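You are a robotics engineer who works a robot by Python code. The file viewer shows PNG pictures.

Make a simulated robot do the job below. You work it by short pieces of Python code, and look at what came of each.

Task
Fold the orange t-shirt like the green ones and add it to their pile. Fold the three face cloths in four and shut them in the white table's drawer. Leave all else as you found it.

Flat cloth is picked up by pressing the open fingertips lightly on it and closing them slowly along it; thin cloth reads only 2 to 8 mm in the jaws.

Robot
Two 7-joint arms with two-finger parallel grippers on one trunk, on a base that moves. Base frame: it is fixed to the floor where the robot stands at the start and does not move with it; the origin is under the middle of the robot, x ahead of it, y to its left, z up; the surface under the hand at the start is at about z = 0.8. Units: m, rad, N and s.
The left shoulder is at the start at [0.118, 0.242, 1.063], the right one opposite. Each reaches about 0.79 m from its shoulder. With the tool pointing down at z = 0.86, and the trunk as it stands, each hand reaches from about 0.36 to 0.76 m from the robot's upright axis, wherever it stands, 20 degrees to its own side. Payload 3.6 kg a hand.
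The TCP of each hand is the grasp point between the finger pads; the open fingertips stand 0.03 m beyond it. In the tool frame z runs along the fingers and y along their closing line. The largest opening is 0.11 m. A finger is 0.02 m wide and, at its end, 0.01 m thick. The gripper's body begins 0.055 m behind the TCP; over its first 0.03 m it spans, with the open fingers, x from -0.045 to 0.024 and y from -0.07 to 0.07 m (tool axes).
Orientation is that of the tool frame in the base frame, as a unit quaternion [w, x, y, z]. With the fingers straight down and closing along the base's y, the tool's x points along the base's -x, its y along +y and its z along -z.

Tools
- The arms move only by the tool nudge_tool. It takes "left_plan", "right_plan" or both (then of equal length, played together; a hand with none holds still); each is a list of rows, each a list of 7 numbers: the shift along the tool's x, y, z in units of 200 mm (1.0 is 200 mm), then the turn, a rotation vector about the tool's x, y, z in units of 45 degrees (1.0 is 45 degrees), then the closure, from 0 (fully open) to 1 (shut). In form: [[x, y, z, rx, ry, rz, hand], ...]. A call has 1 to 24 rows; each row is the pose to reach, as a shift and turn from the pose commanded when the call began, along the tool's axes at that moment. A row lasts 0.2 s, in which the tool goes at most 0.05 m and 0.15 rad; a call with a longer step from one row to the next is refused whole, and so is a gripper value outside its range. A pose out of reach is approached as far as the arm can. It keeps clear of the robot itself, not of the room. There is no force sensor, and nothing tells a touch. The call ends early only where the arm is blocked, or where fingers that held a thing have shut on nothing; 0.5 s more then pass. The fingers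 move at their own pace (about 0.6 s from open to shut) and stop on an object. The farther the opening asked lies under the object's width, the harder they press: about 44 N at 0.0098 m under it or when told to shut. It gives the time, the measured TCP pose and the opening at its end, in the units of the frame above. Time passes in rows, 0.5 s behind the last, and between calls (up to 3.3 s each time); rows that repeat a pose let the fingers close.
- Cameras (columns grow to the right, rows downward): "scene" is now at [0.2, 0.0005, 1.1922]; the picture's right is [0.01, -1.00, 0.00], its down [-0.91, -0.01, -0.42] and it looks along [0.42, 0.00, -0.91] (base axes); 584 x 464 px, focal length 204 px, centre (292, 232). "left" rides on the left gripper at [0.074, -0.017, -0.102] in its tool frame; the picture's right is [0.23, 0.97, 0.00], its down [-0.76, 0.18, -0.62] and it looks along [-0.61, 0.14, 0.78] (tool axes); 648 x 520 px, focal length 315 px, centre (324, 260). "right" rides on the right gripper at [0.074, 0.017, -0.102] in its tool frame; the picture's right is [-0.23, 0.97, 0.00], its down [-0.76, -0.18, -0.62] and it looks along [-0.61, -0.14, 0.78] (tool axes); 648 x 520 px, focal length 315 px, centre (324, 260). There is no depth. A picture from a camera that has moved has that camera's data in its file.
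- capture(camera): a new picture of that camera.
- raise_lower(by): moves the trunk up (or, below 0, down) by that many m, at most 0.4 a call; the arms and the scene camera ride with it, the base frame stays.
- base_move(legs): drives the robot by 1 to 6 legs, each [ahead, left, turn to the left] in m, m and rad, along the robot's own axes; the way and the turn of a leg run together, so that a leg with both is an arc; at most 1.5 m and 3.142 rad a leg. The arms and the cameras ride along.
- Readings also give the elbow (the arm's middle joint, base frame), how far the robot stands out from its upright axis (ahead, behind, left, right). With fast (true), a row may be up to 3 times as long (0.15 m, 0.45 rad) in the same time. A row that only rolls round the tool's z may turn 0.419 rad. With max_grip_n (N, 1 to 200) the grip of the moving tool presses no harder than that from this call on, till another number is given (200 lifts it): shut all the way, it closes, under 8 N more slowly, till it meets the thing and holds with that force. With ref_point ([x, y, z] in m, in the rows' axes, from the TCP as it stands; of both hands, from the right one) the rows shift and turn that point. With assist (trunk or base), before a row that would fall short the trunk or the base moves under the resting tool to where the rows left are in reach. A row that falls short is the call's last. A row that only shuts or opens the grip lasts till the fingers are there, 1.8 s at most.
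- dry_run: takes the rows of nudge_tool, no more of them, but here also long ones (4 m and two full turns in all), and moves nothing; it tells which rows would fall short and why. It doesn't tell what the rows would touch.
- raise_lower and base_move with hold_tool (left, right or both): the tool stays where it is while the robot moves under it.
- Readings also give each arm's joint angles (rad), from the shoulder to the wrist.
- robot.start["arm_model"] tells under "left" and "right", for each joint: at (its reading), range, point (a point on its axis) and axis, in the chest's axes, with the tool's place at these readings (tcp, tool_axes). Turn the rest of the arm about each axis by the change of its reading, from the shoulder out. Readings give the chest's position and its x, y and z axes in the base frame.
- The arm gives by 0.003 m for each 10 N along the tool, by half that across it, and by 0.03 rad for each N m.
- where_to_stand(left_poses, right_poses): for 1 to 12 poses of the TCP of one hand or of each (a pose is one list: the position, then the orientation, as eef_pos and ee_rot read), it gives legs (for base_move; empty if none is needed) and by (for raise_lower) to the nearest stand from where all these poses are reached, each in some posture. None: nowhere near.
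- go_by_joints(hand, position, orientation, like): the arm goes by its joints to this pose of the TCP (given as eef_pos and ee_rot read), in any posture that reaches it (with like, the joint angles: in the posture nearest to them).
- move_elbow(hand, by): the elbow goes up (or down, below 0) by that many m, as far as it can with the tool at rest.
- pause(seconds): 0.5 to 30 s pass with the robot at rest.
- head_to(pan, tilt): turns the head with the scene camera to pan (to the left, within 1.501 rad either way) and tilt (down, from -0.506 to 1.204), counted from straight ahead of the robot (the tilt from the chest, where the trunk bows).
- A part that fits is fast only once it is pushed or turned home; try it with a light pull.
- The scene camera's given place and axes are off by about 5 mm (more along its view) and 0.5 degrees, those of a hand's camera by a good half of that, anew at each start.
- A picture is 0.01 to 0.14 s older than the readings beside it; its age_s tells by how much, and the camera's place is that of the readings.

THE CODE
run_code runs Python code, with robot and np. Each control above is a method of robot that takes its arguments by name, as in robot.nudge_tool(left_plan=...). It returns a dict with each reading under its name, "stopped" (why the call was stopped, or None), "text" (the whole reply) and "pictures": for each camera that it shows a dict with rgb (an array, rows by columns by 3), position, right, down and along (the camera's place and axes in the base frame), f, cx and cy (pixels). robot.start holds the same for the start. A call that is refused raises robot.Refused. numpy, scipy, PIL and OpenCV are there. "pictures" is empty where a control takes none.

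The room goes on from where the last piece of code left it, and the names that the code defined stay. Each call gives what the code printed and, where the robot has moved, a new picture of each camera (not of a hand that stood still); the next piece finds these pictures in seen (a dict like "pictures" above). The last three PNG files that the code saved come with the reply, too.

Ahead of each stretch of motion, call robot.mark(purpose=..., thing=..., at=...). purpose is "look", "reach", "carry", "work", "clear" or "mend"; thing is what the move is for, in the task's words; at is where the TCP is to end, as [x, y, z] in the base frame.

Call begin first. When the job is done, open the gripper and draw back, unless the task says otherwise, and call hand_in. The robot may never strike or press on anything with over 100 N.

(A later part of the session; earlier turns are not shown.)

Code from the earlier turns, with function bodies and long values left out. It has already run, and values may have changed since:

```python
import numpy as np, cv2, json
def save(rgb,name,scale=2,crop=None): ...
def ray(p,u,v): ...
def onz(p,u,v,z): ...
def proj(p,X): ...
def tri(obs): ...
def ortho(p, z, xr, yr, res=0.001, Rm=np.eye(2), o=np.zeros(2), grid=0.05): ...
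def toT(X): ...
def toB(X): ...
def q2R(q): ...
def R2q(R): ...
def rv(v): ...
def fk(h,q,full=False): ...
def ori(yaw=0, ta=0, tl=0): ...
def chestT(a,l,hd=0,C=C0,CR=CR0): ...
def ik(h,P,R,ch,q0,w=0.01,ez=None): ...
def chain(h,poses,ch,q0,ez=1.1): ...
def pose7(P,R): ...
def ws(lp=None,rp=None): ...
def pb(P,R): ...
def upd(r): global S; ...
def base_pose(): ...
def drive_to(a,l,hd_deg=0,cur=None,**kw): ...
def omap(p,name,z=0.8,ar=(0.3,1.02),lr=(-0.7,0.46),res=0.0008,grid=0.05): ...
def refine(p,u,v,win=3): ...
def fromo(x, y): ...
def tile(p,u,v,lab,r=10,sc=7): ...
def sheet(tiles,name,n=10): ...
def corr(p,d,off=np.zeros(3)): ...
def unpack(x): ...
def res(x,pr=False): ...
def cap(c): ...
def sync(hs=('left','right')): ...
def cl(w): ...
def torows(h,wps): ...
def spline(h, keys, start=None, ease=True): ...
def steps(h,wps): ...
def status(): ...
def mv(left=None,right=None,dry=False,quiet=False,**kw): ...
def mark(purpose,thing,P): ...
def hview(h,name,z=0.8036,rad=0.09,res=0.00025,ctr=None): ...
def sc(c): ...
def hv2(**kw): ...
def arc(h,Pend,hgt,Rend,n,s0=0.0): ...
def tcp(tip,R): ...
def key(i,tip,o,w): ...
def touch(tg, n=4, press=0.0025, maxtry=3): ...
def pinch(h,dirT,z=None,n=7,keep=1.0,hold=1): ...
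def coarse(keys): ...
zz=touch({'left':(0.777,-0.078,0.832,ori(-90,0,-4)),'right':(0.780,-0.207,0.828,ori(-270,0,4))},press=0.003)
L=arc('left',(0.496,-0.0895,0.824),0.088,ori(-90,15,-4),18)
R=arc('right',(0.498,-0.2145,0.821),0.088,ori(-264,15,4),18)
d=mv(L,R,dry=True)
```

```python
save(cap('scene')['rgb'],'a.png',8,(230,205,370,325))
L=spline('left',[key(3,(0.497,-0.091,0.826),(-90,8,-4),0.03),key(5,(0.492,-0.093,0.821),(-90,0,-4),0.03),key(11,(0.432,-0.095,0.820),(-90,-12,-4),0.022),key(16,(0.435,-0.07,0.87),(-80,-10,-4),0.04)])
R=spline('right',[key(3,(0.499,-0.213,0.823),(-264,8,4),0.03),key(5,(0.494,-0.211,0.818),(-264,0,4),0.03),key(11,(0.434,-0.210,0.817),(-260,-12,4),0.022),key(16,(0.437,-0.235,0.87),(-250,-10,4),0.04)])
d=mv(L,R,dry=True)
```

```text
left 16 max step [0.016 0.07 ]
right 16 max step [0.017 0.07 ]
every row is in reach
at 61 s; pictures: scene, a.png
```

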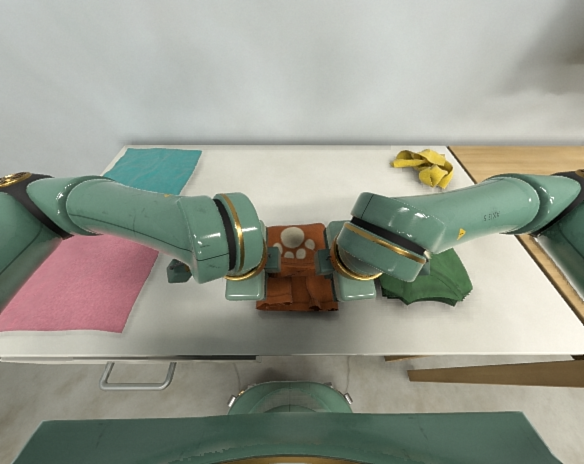

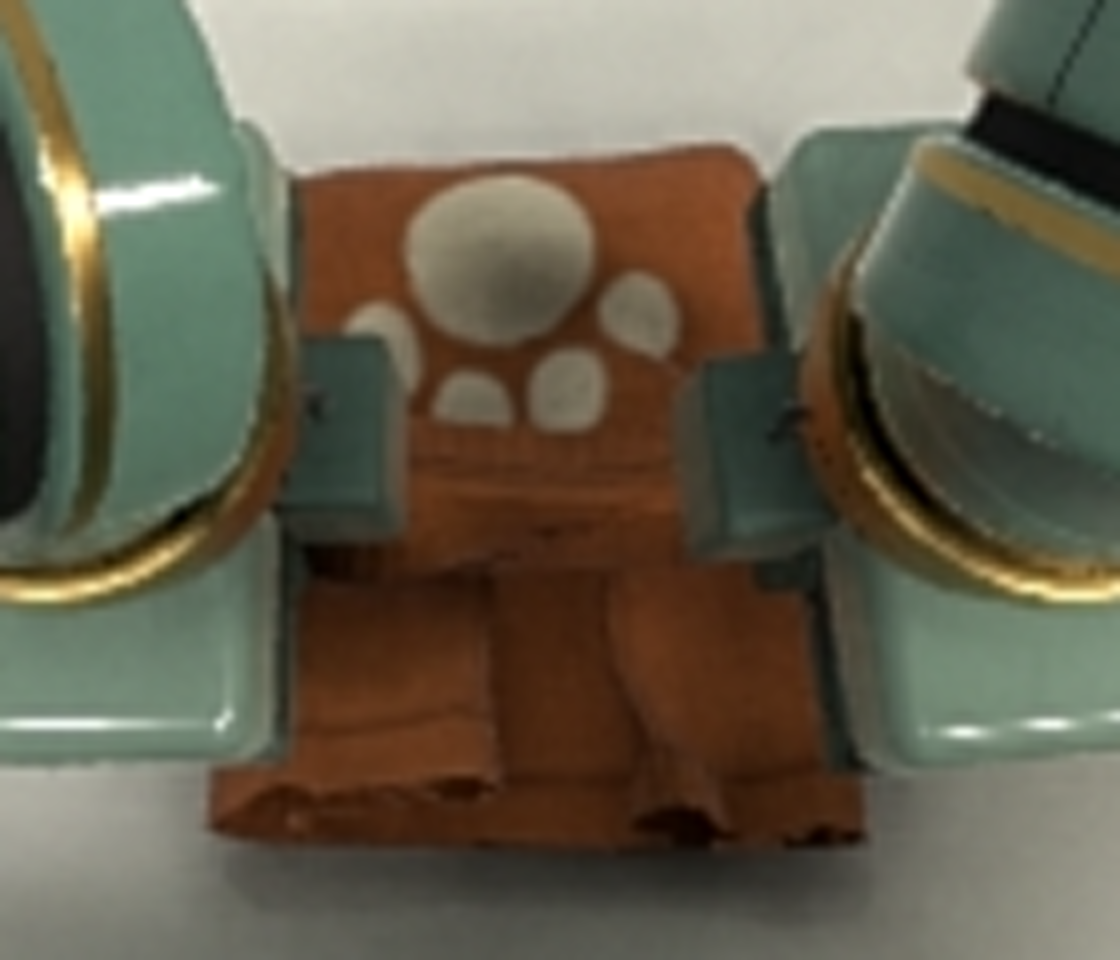

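```python
L=spline('left',[key(2,(0.494,-0.090,0.827),(-90,10,-4),0.022),key(4,(0.505,-0.093,0.842),(-90,2,-4),0.03),key(7,(0.535,-0.097,0.842),(-90,-12,-4),0.03)])
R=spline('right',[key(2,(0.496,-0.214,0.824),(-264,10,4),0.022),key(4,(0.507,-0.212,0.839),(-264,2,4),0.03),key(7,(0.537,-0.208,0.839),(-266,-12,4),0.03)])
d=mv(L,R,dry=True)
if 'every row is in reach' in d['text']:
    mark("work","orange t-shirt (lay the collar flat)",L[-1][0])
    r=mv(L,R); hv2(z=0.816,rad=0.12,res=0.00033)
```

```text
left 7 max step [0.015 0.081]
right 7 max step [0.015 0.083]
every row is in reach
left P [ 0.5409 -0.0947  0.8715] dev mm [-0.4  0.3  0.2] rot dev [-0.1 -0.1  0.1] w 0.0304 q [1.58, 0.382, -1.285, 1.922, 2.391, -2.206, 0.738] elb [0.53 0.19 0.99]
right P [ 0.5422 -0.2095  0.8692] dev mm [-1.   0.5  0.9] rot dev [ 0. -0. -0.] w 0.03 q [1.585, 0.482, -1.293, 1.976, -2.278, 2.183, 2.227] elb [ 0.52 -0.5   0.99]
t 66.3 stopped None chest [ 0.2163 -0.1378  1.0674]
at 66 s; pictures: scene, right, left, h.png
```

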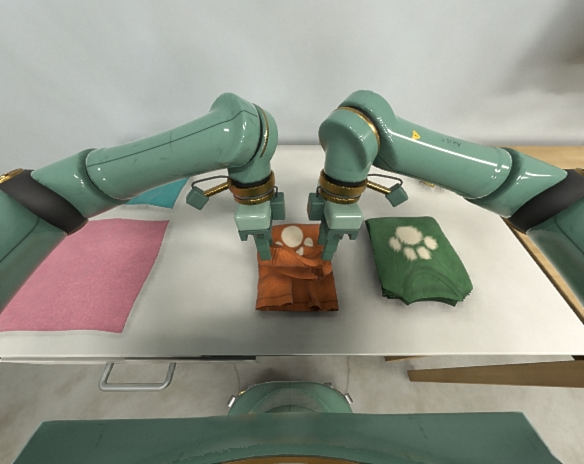

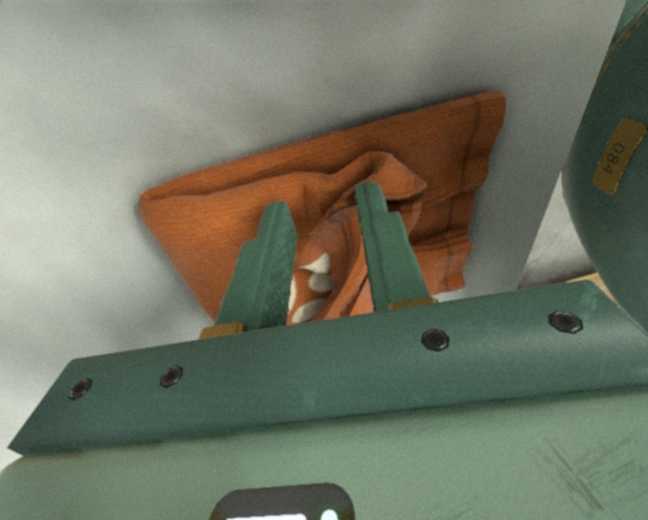

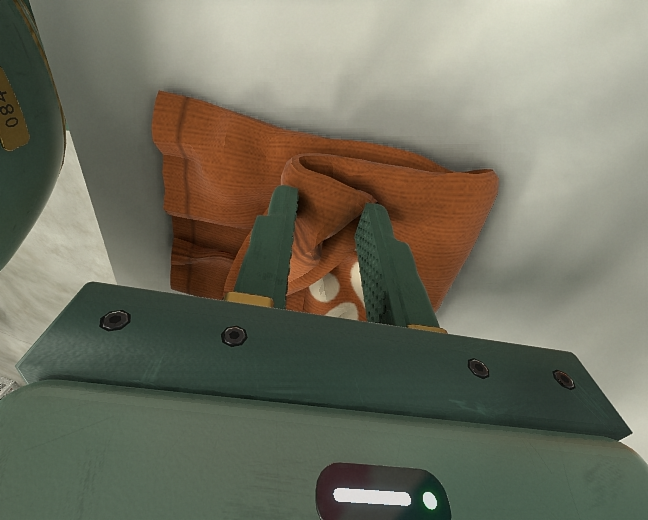

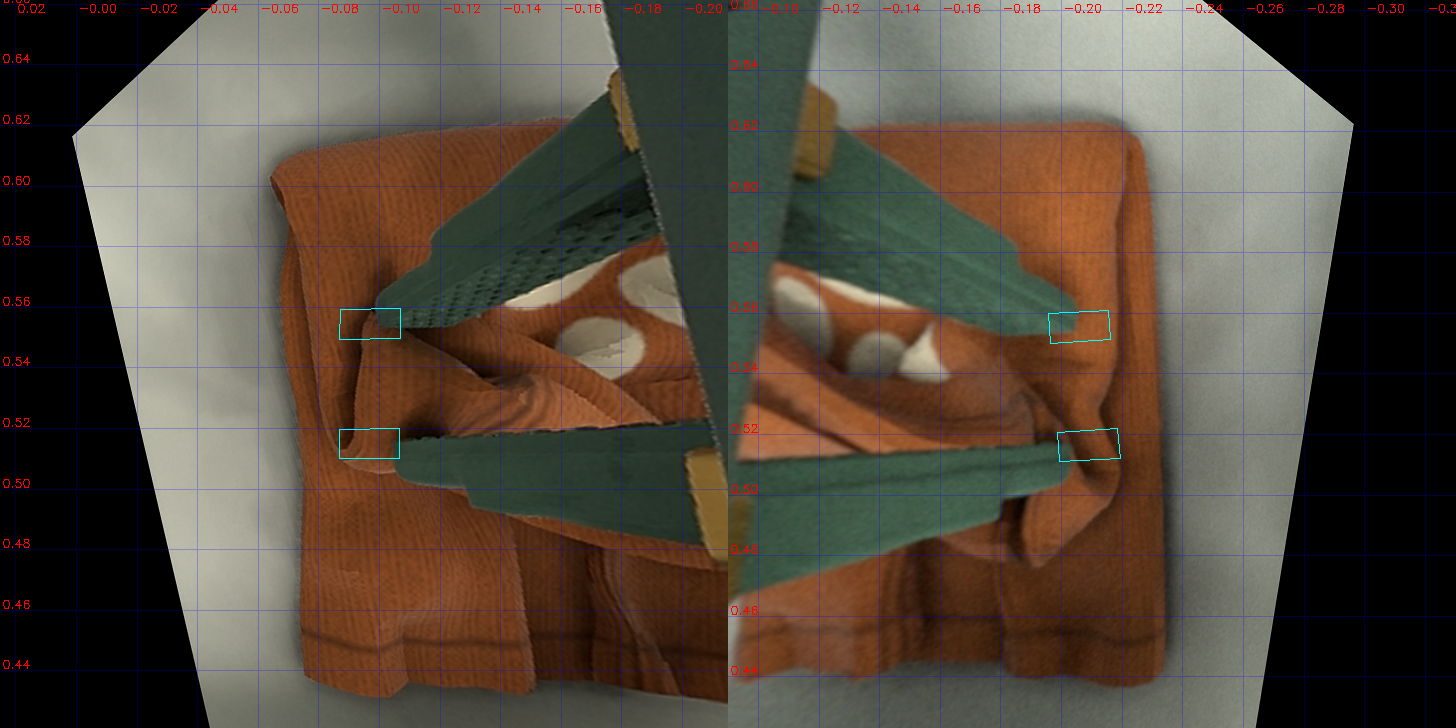

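```python
save(cap('scene')['rgb'],'a.png',9,(240,210,355,320))
save(cap('left')['rgb'],'b.png',4,(200,110,460,330));save(cap('right')['rgb'],'c.png',4,(220,110,480,330))
```

```text
at 66 s; pictures: a.png, b.png, c.png
```

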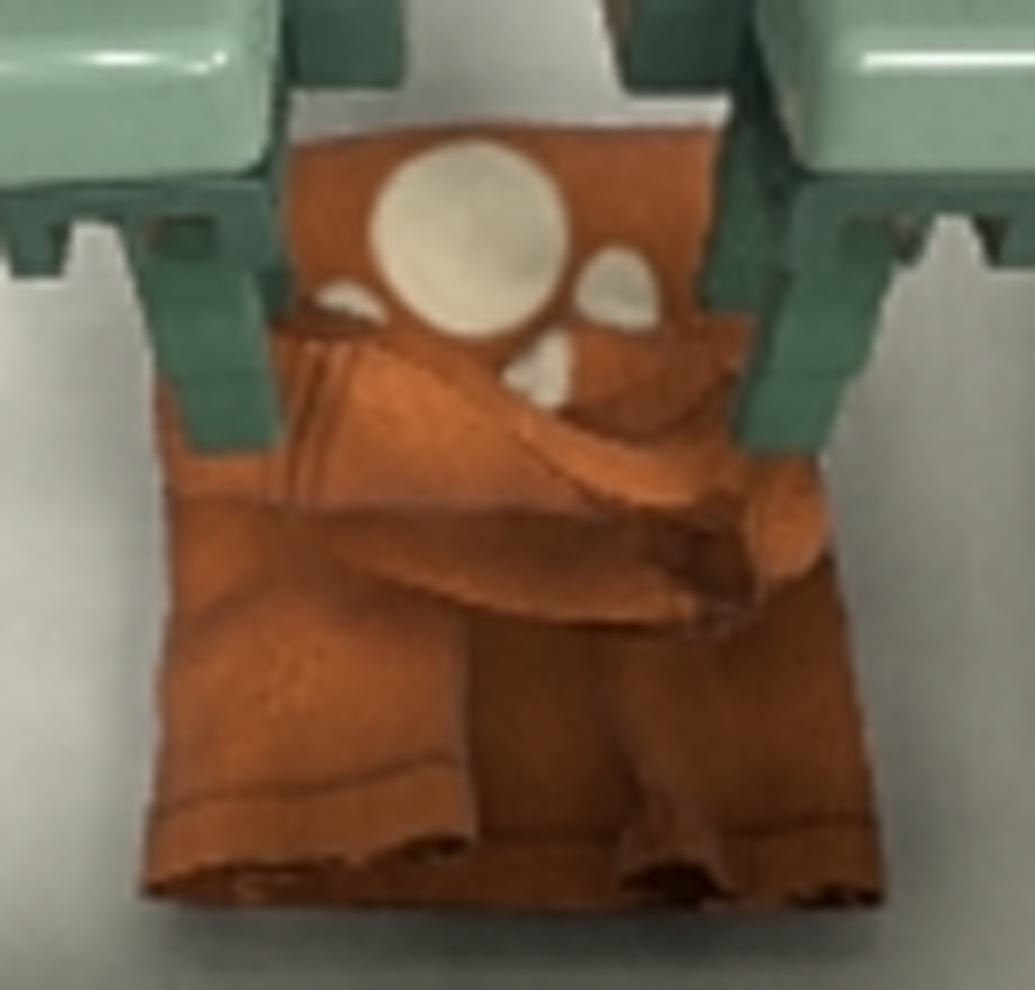

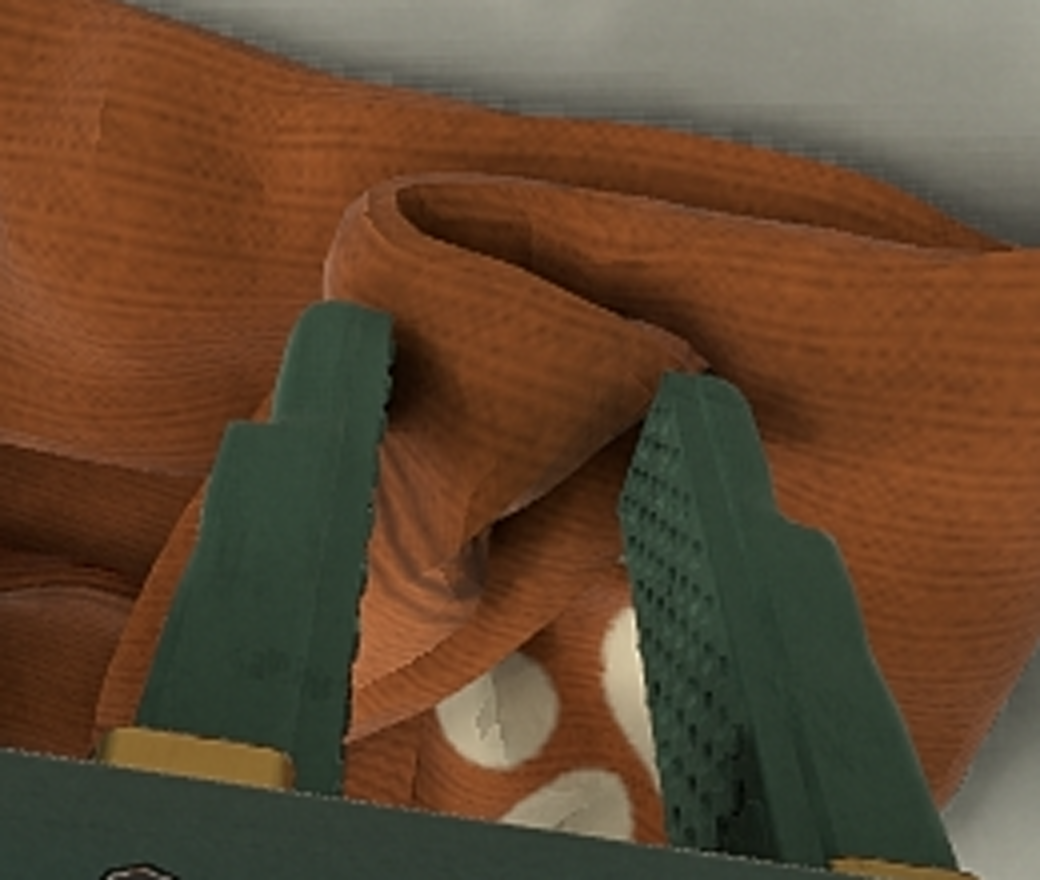

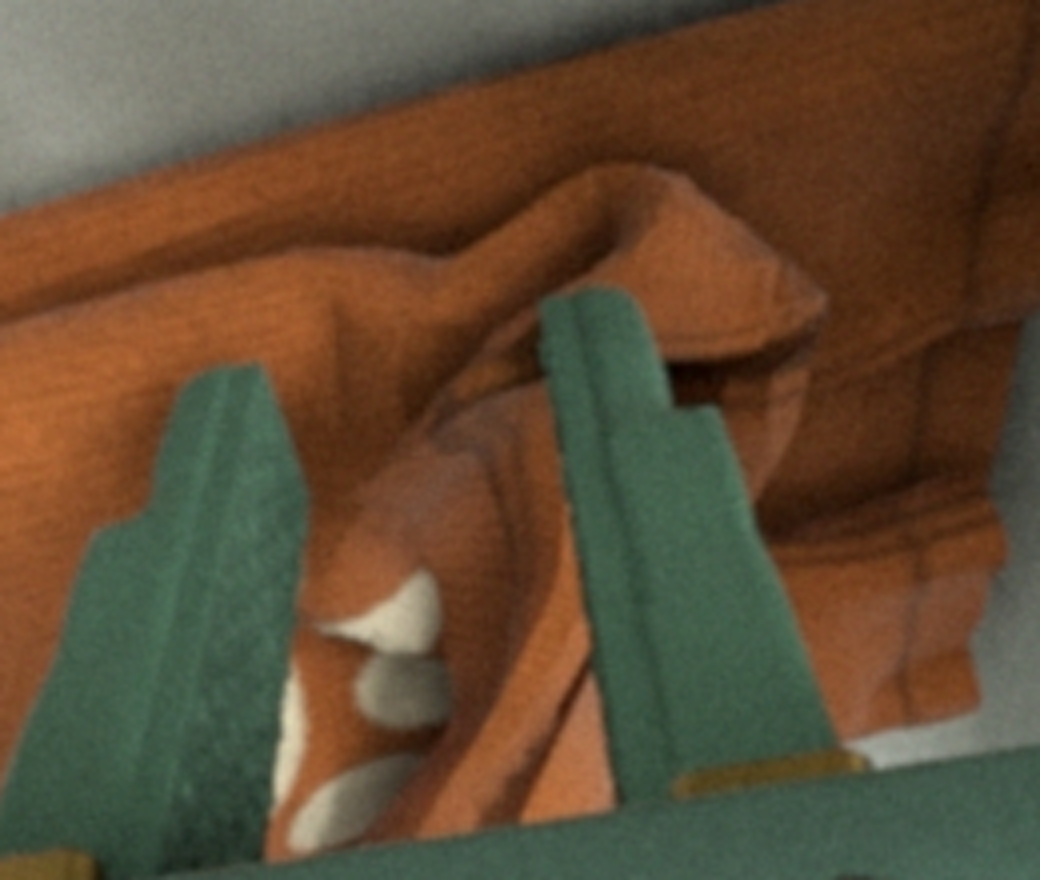

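```python
ps,pl,pr=cap('scene'),cap('left'),cap('right')
def T(obs):
    X,e=tri(obs);return toT(X),e
print('toe',T([(pl,200+497/4,110+708/4),(pr,220+402/4,110+690/4)]))
print('left tip',T([(pl,200+700/4,110+365/4),(ps,240+200/9,210+320/9)]))
print('right corner',T([(pr,220+825/4,110+300/4),(ps,240+752/9,210+572/9)]))
print('white tip',T([(pr,220+420/4,110+572/4),(ps,240+565/9,210+330/9)]))
print('curl apex',toT(onz(pl,200+390/4,110+180/4,0.818)),toT(onz(pl,200+700/4,110+365/4,0.825)))
```

```text
toe (array([ 0.5464, -0.1554,  0.8318]), [array([0.6, 0.2]), array([ 0.6, -0.2])])
left tip (array([ 0.5539, -0.0848,  0.8361]), [array([-2.2, -3.9]), array([ 0.6, -0.8])])
right corner (array([ 0.4881, -0.2054,  0.8373]), [array([-1.3,  1.9]), array([0.4, 0.4])])
white tip (array([ 0.5452, -0.1712,  0.8322]), [array([-6.2,  9.7]), array([1.7, 2.6])])
curl apex [ 0.5124 -0.0846  0.818 ] [ 0.5566 -0.0924  0.825 ]
at 66 s; pictures: none, as the robot has not moved
```

```python
def fkey(i,corner,o,w,side):
    # key for which the inner tip edge of the finger on 'side' (a unit vector in the table plane) is at corner
    R=ori(*o); y=R[:,1]; y=y*np.sign(y[:2]@np.array(side))
    return key(i,np.array(corner)-y*w/2,R,w)
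F=(1,0)
L=spline('left',[fkey(2,(0.566,-0.096,0.840),(-90,-16,-4),0.05,F),fkey(4,(0.565,-0.096,0.828),(-90,-18,-4),0.05,F),fkey(13,(0.455,-0.100,0.822),(-90,-18,-4),0.035,F),key(18,(0.44,-0.05,0.875),(-75,-12,-4),0.04)])
R=spline('right',[fkey(2,(0.558,-0.202,0.838),(-266,-16,4),0.05,F),fkey(4,(0.555,-0.200,0.828),(-266,-18,4),0.05,F),fkey(13,(0.455,-0.205,0.820),(-262,-18,4),0.035,F),key(18,(0.44,-0.255,0.875),(-245,-12,4),0.04)])
d=mv(L,R,dry=True)
if 'every row is in reach' in d['text']:
    mark("work","orange t-shirt (lay the collar flat)",L[12][0])
    r=mv(L,R)
    ps=cap('scene');omap(ps,'o0.png',z=0.818,ar=(0.38,0.7),lr=(-0.52,0.0),res=0.0004,grid=0.02)
```

```text
left 18 max step [0.02  0.056]
right 18 max step [0.019 0.064]
every row is in reach
left P [ 0.4462 -0.0474  0.9041] dev mm [-0.1  0.5 -0.2] rot dev [-0.2  0.2 -0. ] w 0.0383 q [1.716, 0.571, -1.333, 2.342, 2.478, -2.028, 1.155] elb [0.51 0.25 1.03]
right P [ 0.4457 -0.2575  0.9043] dev mm [-0.5 -0.4  0. ] rot dev [ 0.   0.  -0.2] w 0.0393 q [1.587, 0.656, -1.19, 2.398, -2.131, 2.203, 2.117] elb [ 0.49 -0.55  1.  ]
t 71.1 stopped None chest [ 0.2162 -0.1378  1.0678]
at 71 s; pictures: scene, right, left, o0.png
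```

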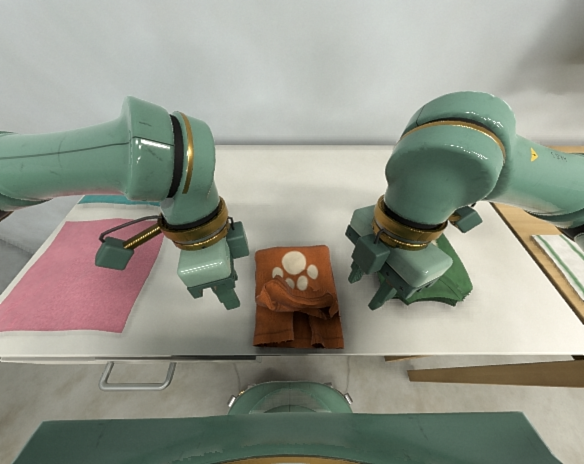

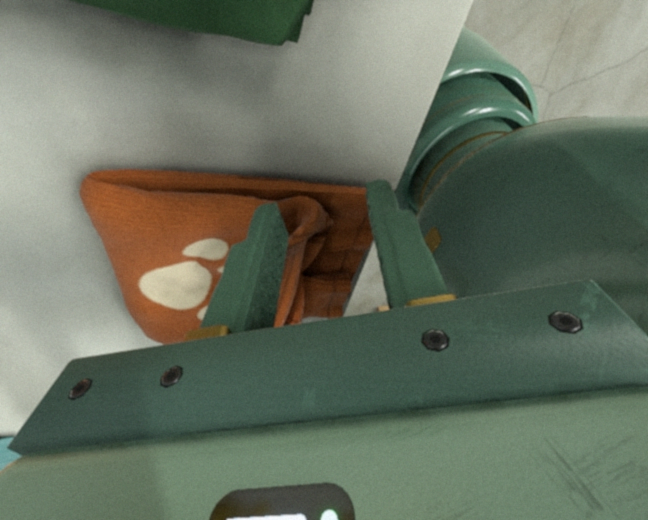

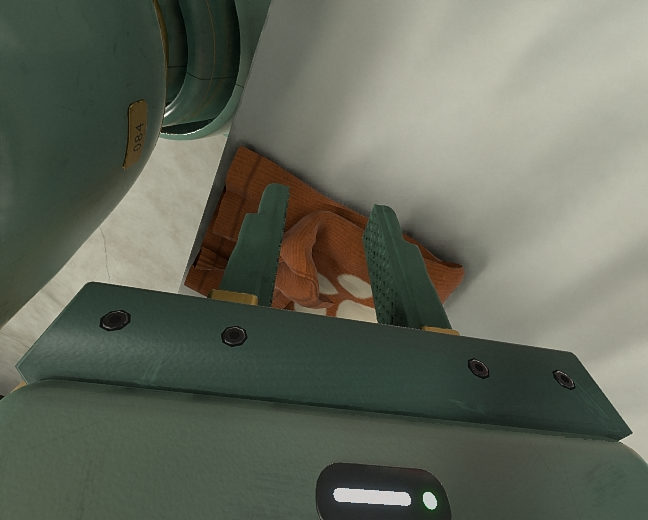

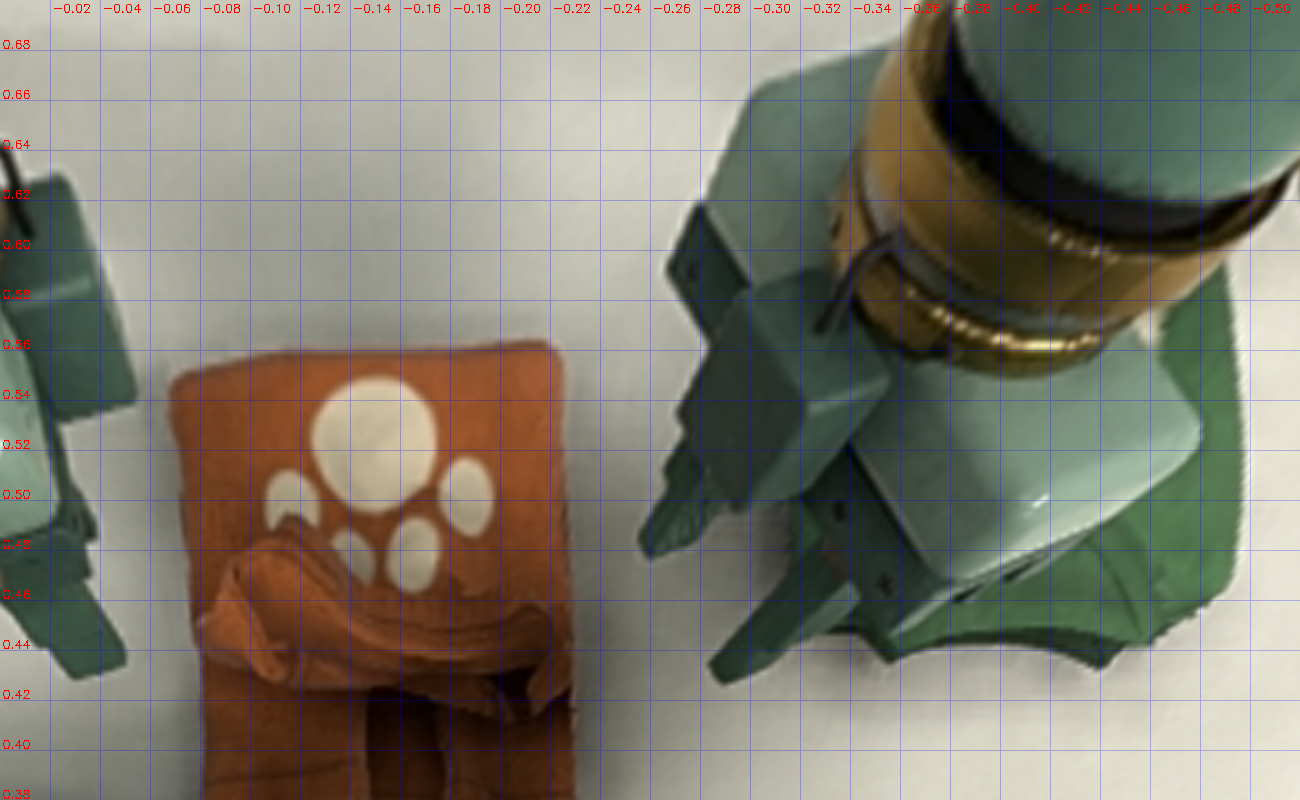

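```python
ps,pl,pr=cap('scene'),cap('left'),cap('right')
save(ps['rgb'],'a.png',9,(240,235,360,360))
save(pl['rgb'],'b.png',4,(170,130,480,330));save(pr['rgb'],'c.png',4,(70,150,400,360))
```

```text
at 71 s; pictures: a.png, b.png, c.png
```

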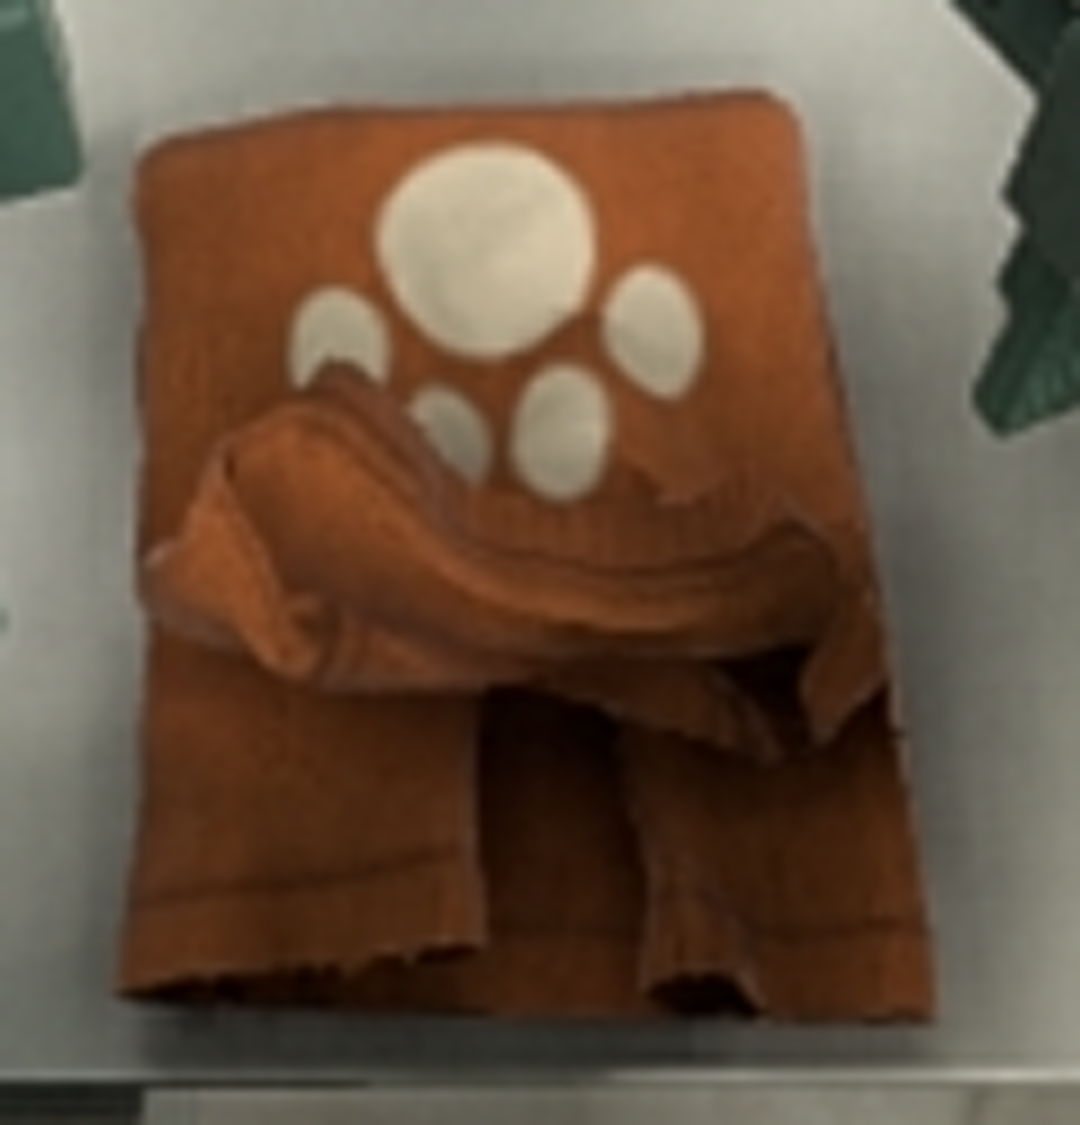

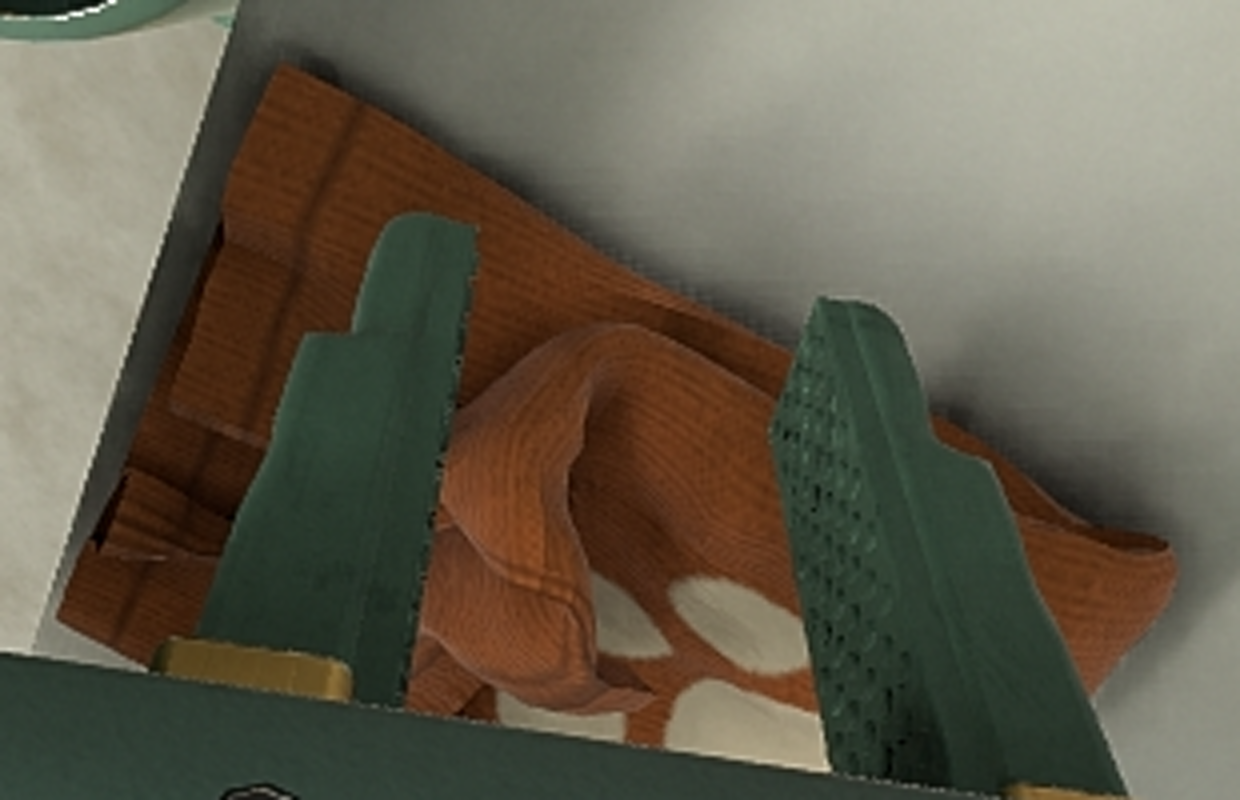

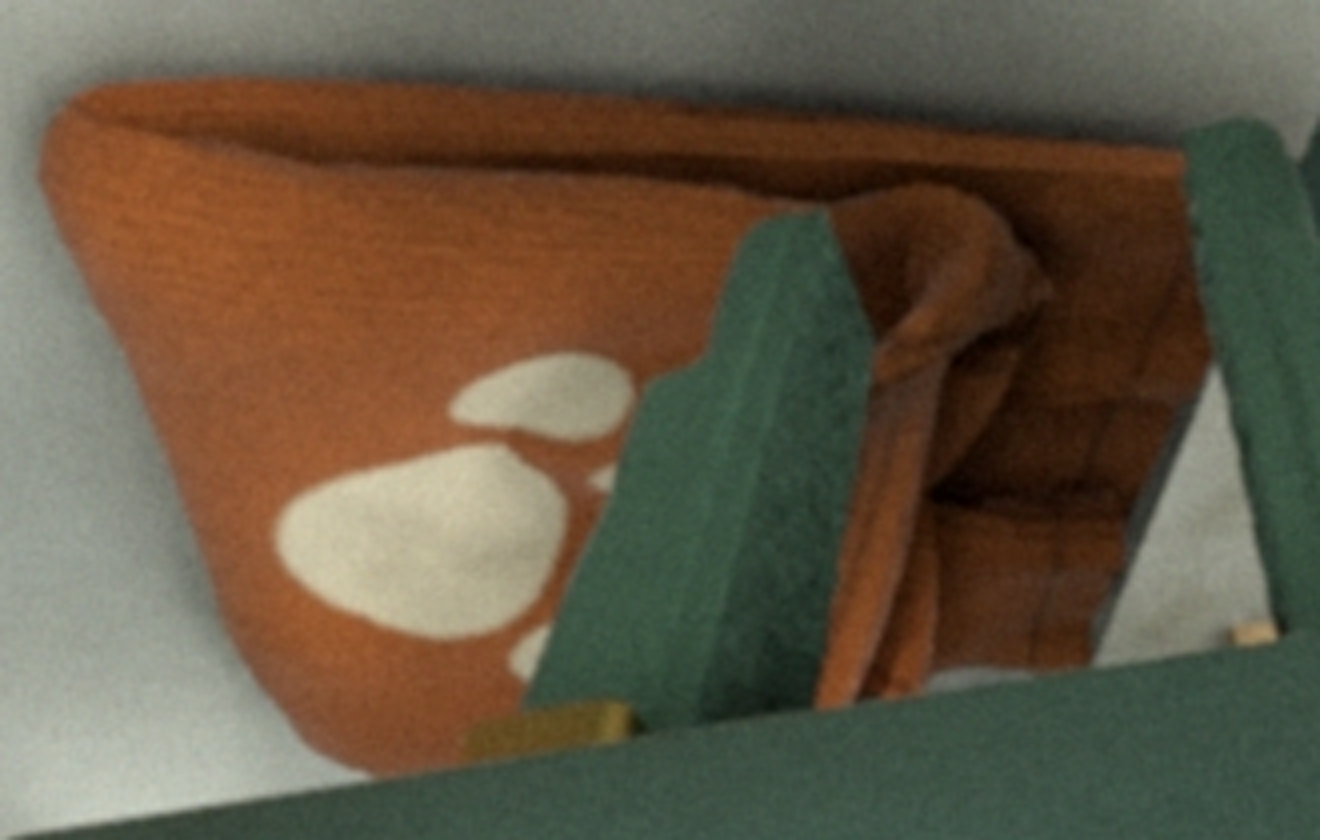

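```python
PA,PAl,PAr=ps,pl,pr
print('left collar pt',T([(pl,170+652/4,130+693/4),(ps,240+340/9,235+362/9)]))
print('left shoulder',T([(pl,170+580/4,130+440/4),(ps,240+222/9,235+440/9)]))
print('pad',T([(pr,70+420/4,150+545/4),(ps,240+487/9,235+248/9)]))
print('r corner',T([(pr,70+1050/4,150+295/4),(ps,240+822/9,235+742/9)]))
mark("mend","orange t-shirt (curled collar)",(0.34,-0.15,0.904))
r=drive_to(0.005,-0.235,0); sync()
ps=cap('scene');omap(ps,'o0.png',z=0.82,ar=(0.34,0.7),lr=(-0.52,0.0),res=0.0004,grid=0.02);status()
```

```text
left collar pt (array([ 0.4786, -0.1193,  0.8533]), [array([0.3, 0.3]), array([-0. ,  0.2])])
left shoulder (array([ 0.4553, -0.0929,  0.8449]), [array([ 9.4, 13.8]), array([-2.1,  5.9])])
pad (array([ 0.5192, -0.1492,  0.8263]), [array([ 2. , -0.9]), array([-0.1, -0.7])])
r corner (array([ 0.4147, -0.2116,  0.8246]), [array([ 2.5, -1.2]), array([-0.7, -1. ])])
stopped None pos [ 0.0046 -0.2382  0.    ] hd -0.12770123842925243
left P [ 0.335  -0.146   0.9046] dev mm [0. 0. 0.] rot dev [0. 0. 0.] w 0.0383 q [1.719, 0.567, -1.335, 2.342, 2.478, -2.028, 1.159] elb [0.4  0.15 1.03]
right P [ 0.334  -0.3559  0.9047] dev mm [0. 0. 0.] rot dev [0. 0. 0.] w 0.0393 q [1.587, 0.656, -1.19, 2.398, -2.131, 2.203, 2.119] elb [ 0.38 -0.65  1.  ]
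t 72.8 stopped None chest [ 0.1046 -0.2355  1.0679]
at 73 s; pictures: scene, right, left, o0.png
```

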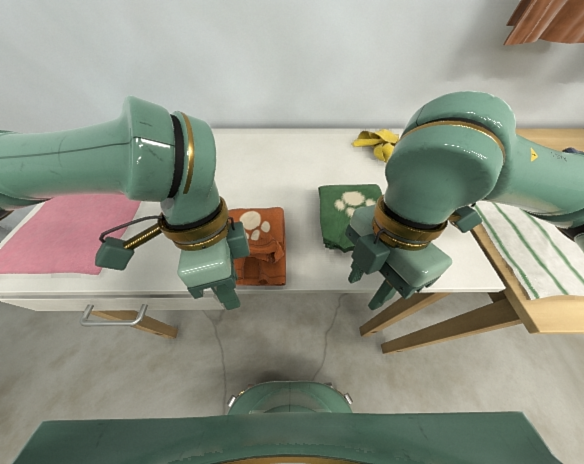

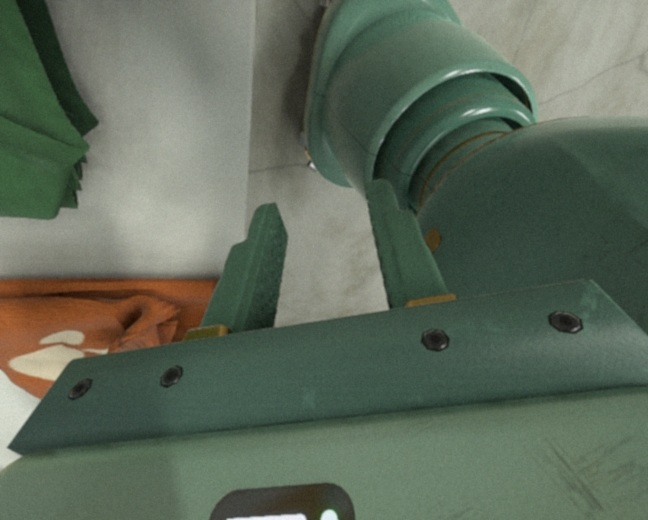

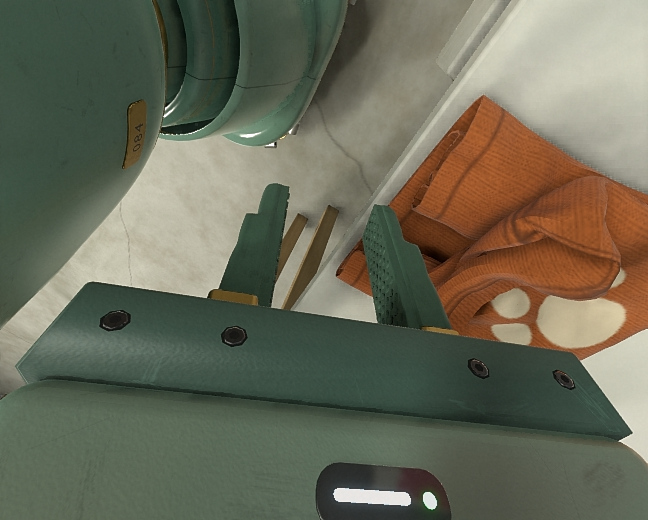

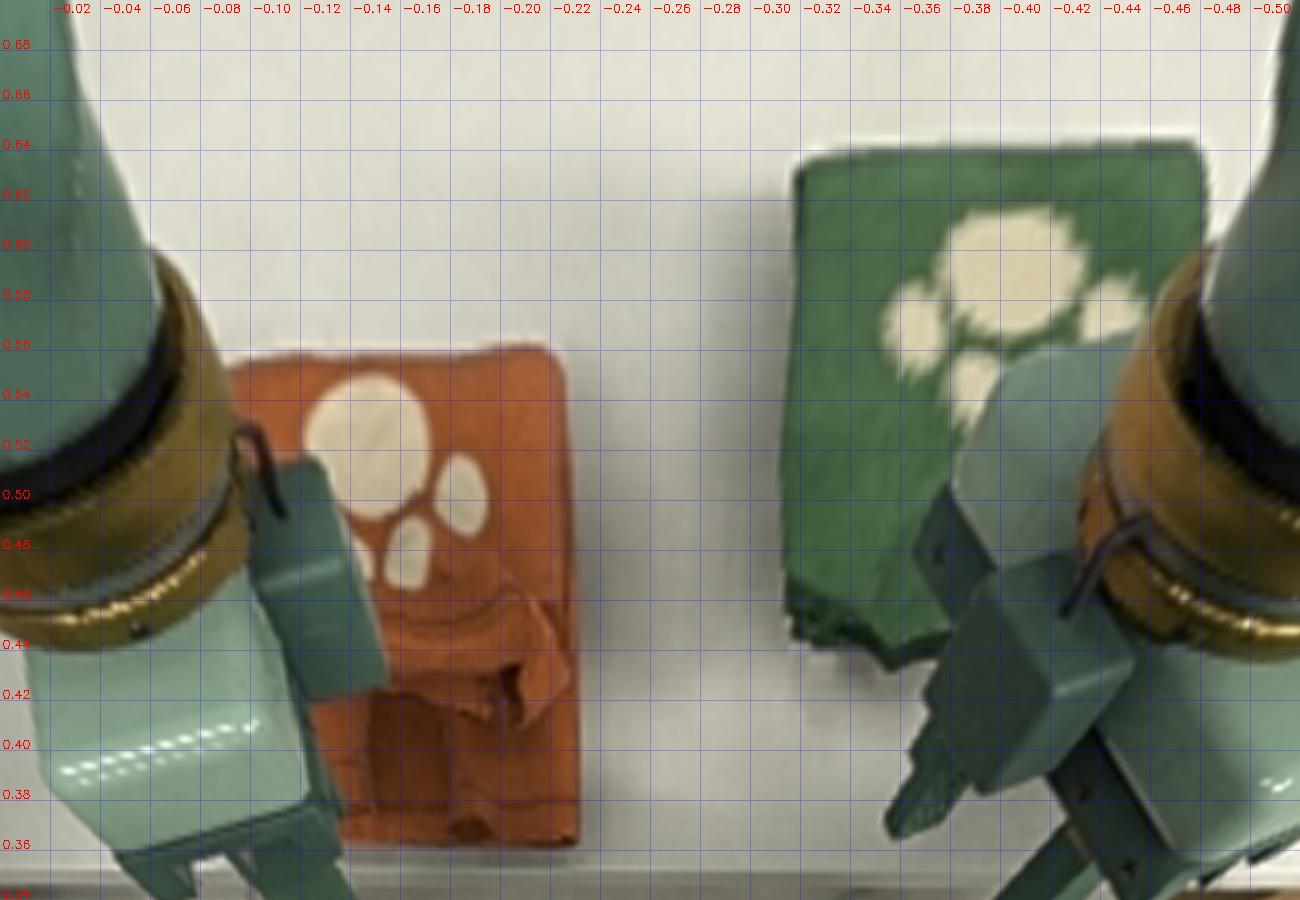

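```python
ps,pl,pr=cap('scene'),cap('left'),cap('right')
save(ps['rgb'],'a.png',12,(220,200,300,295))
save(pl['rgb'],'b.png',5,(400,150,648,370));save(pr['rgb'],'c.png',5,(0,260,240,410))
print('left collar pt',T([(PAl,170+652/4,130+693/4),(PA,240+340/9,235+362/9),(pl,621,263)]))
```

```text
left collar pt (array([ 0.477 , -0.1129,  0.8513]), [array([ 3.5, -8.3]), array([-3.6,  1.5]), array([-11.5,  21.3])])
at 73 s; pictures: a.png, b.png, c.png
```

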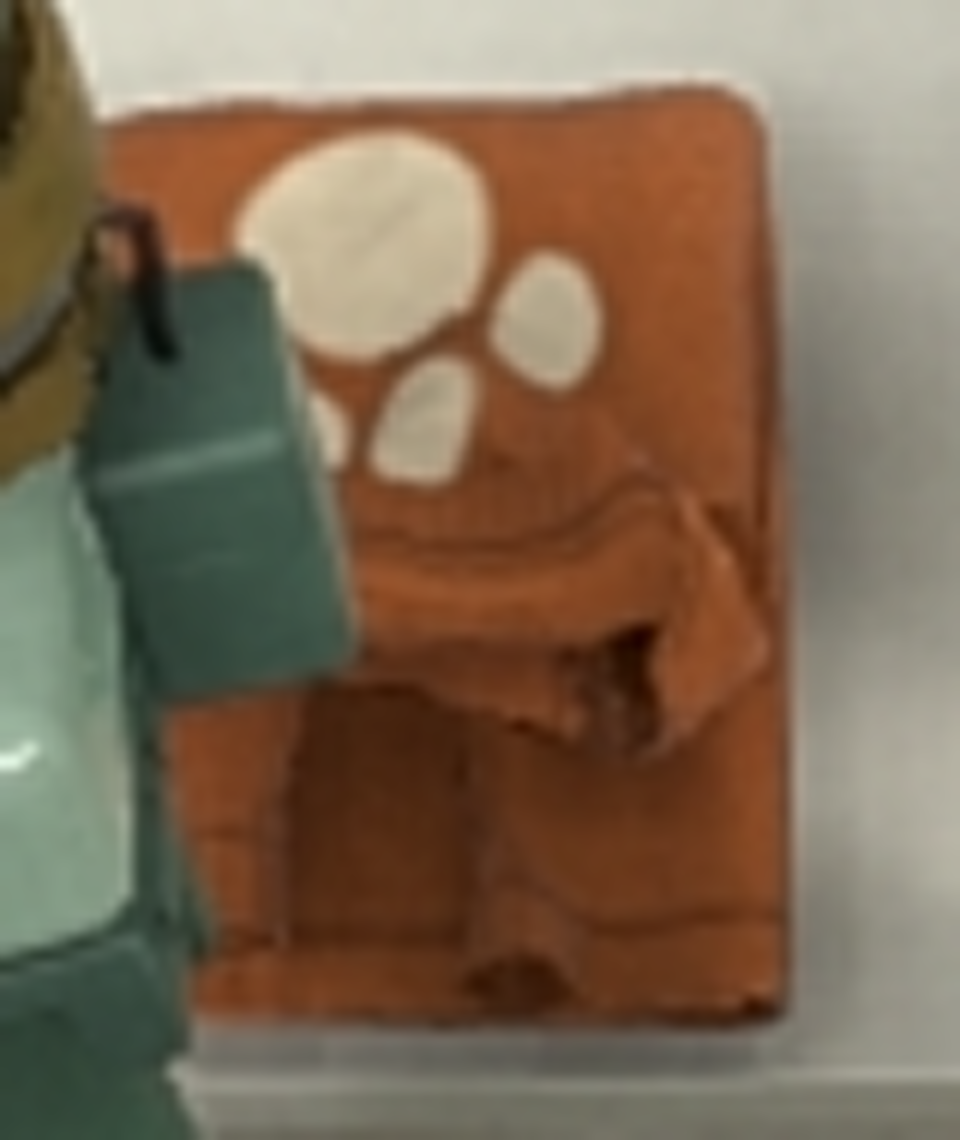

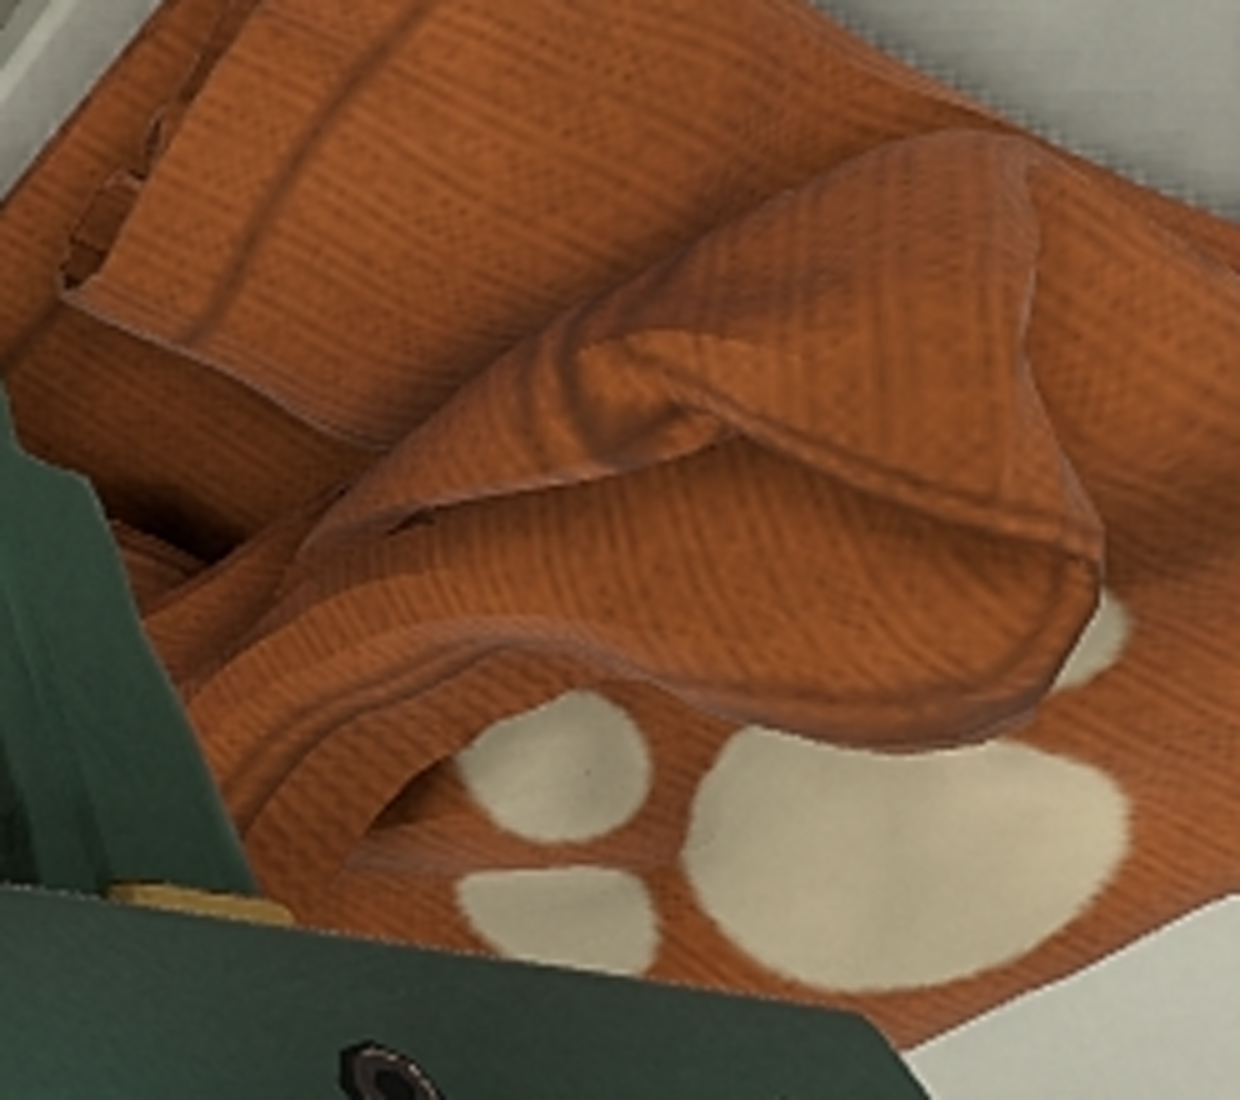

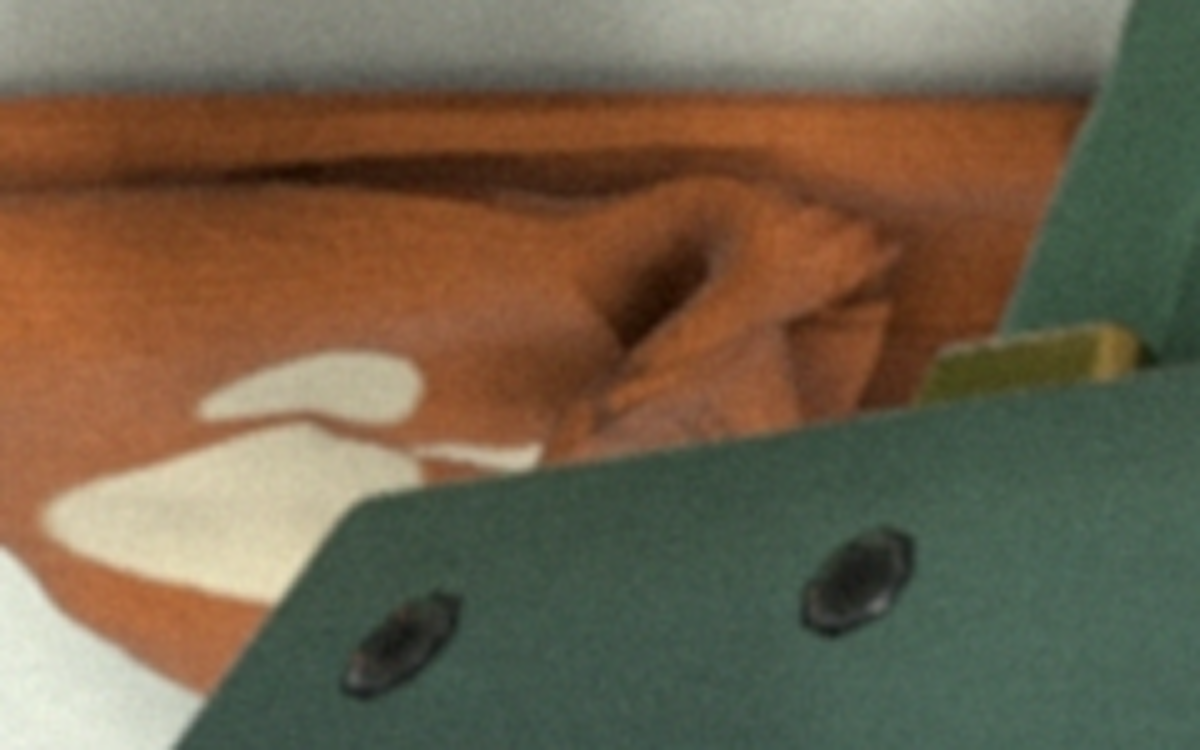

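```python
print('left shoulder corner',T([(pl,400+1095/5,150+550/5),(PA,240+228/9,235+445/9),(PAl,170+585/4,130+605/4)]))
print('left collar pt',T([(PAl,170+652/4,130+693/4),(PA,240+340/9,235+362/9),(pl,400+1030/5,150+720/5)]))
print('right collar pt',T([(PA,240+790/9,235+497/9),(ps,220+640/12,200+455/12)]))
print('right shoulder corner',T([(PA,240+835/9,235+545/9),(ps,220+680/12,200+490/12)]))
print('right shoulder corner',T([(PA,240+835/9,235+545/9),(ps,220+680/12,200+490/12),(PAr,70+875/4,150+385/4)]))
print('right loop',T([(PA,240+822/9,235+742/9),(ps,220+660/12,200+755/12),(pr,900/5,260+250/5)]))
print('hem R',T([(PA,240+935/9,235+1022/9),(ps,220+785/12,200+1022/12)]))
print('hem L',T([(PA,240+118/9,235+992/9),(pl,484,96),(PAl,170+283/4,130+62/4)]))
print('collar mid',T([(PA,240+620/9,235+500/9),(ps,220+450/12,200+485/12)]))
```

```text
left shoulder corner (array([ 0.4577, -0.0995,  0.8628]), [array([0.9, 2.8]), array([0. , 0.3]), array([ 0.3, -1.7])])
left collar pt (array([ 0.4785, -0.1184,  0.8539]), [array([0.7, 0.1]), array([-0.5,  0.1]), array([-2.5,  1.1])])
right collar pt (array([ 0.4523, -0.2067,  0.8483]), [array([-0.3,  0.3]), array([ 0.2, -0.2])])
right shoulder corner (array([ 0.4419, -0.2138,  0.8526]), [array([-0.1,  0.1]), array([ 0.1, -0.1])])
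right shoulder corner (array([ 0.4458, -0.213 ,  0.8488]), [array([-1.2, -1.4]), array([-0.2, -0.6]), array([ 6. , -3.7])])
right loop (array([ 0.4109, -0.2113,  0.8208]), [array([-1. ,  1.9]), array([ 0.9, -1. ]), array([-1.4,  0.2])])
hem R (array([ 0.3676, -0.2311,  0.8053]), [array([-0.2,  0.2]), array([ 0.2, -0.2])])
hem L (array([ 0.373 , -0.0786,  0.8056]), [array([-0.1,  0.5]), array([0.6, 0.5]), array([0.5, 0.5])])
collar mid (array([ 0.4545, -0.1736,  0.8378]), [array([-0.8,  0.9]), array([ 0.7, -0.7])])
at 73 s; pictures: none, as the robot has not moved
```

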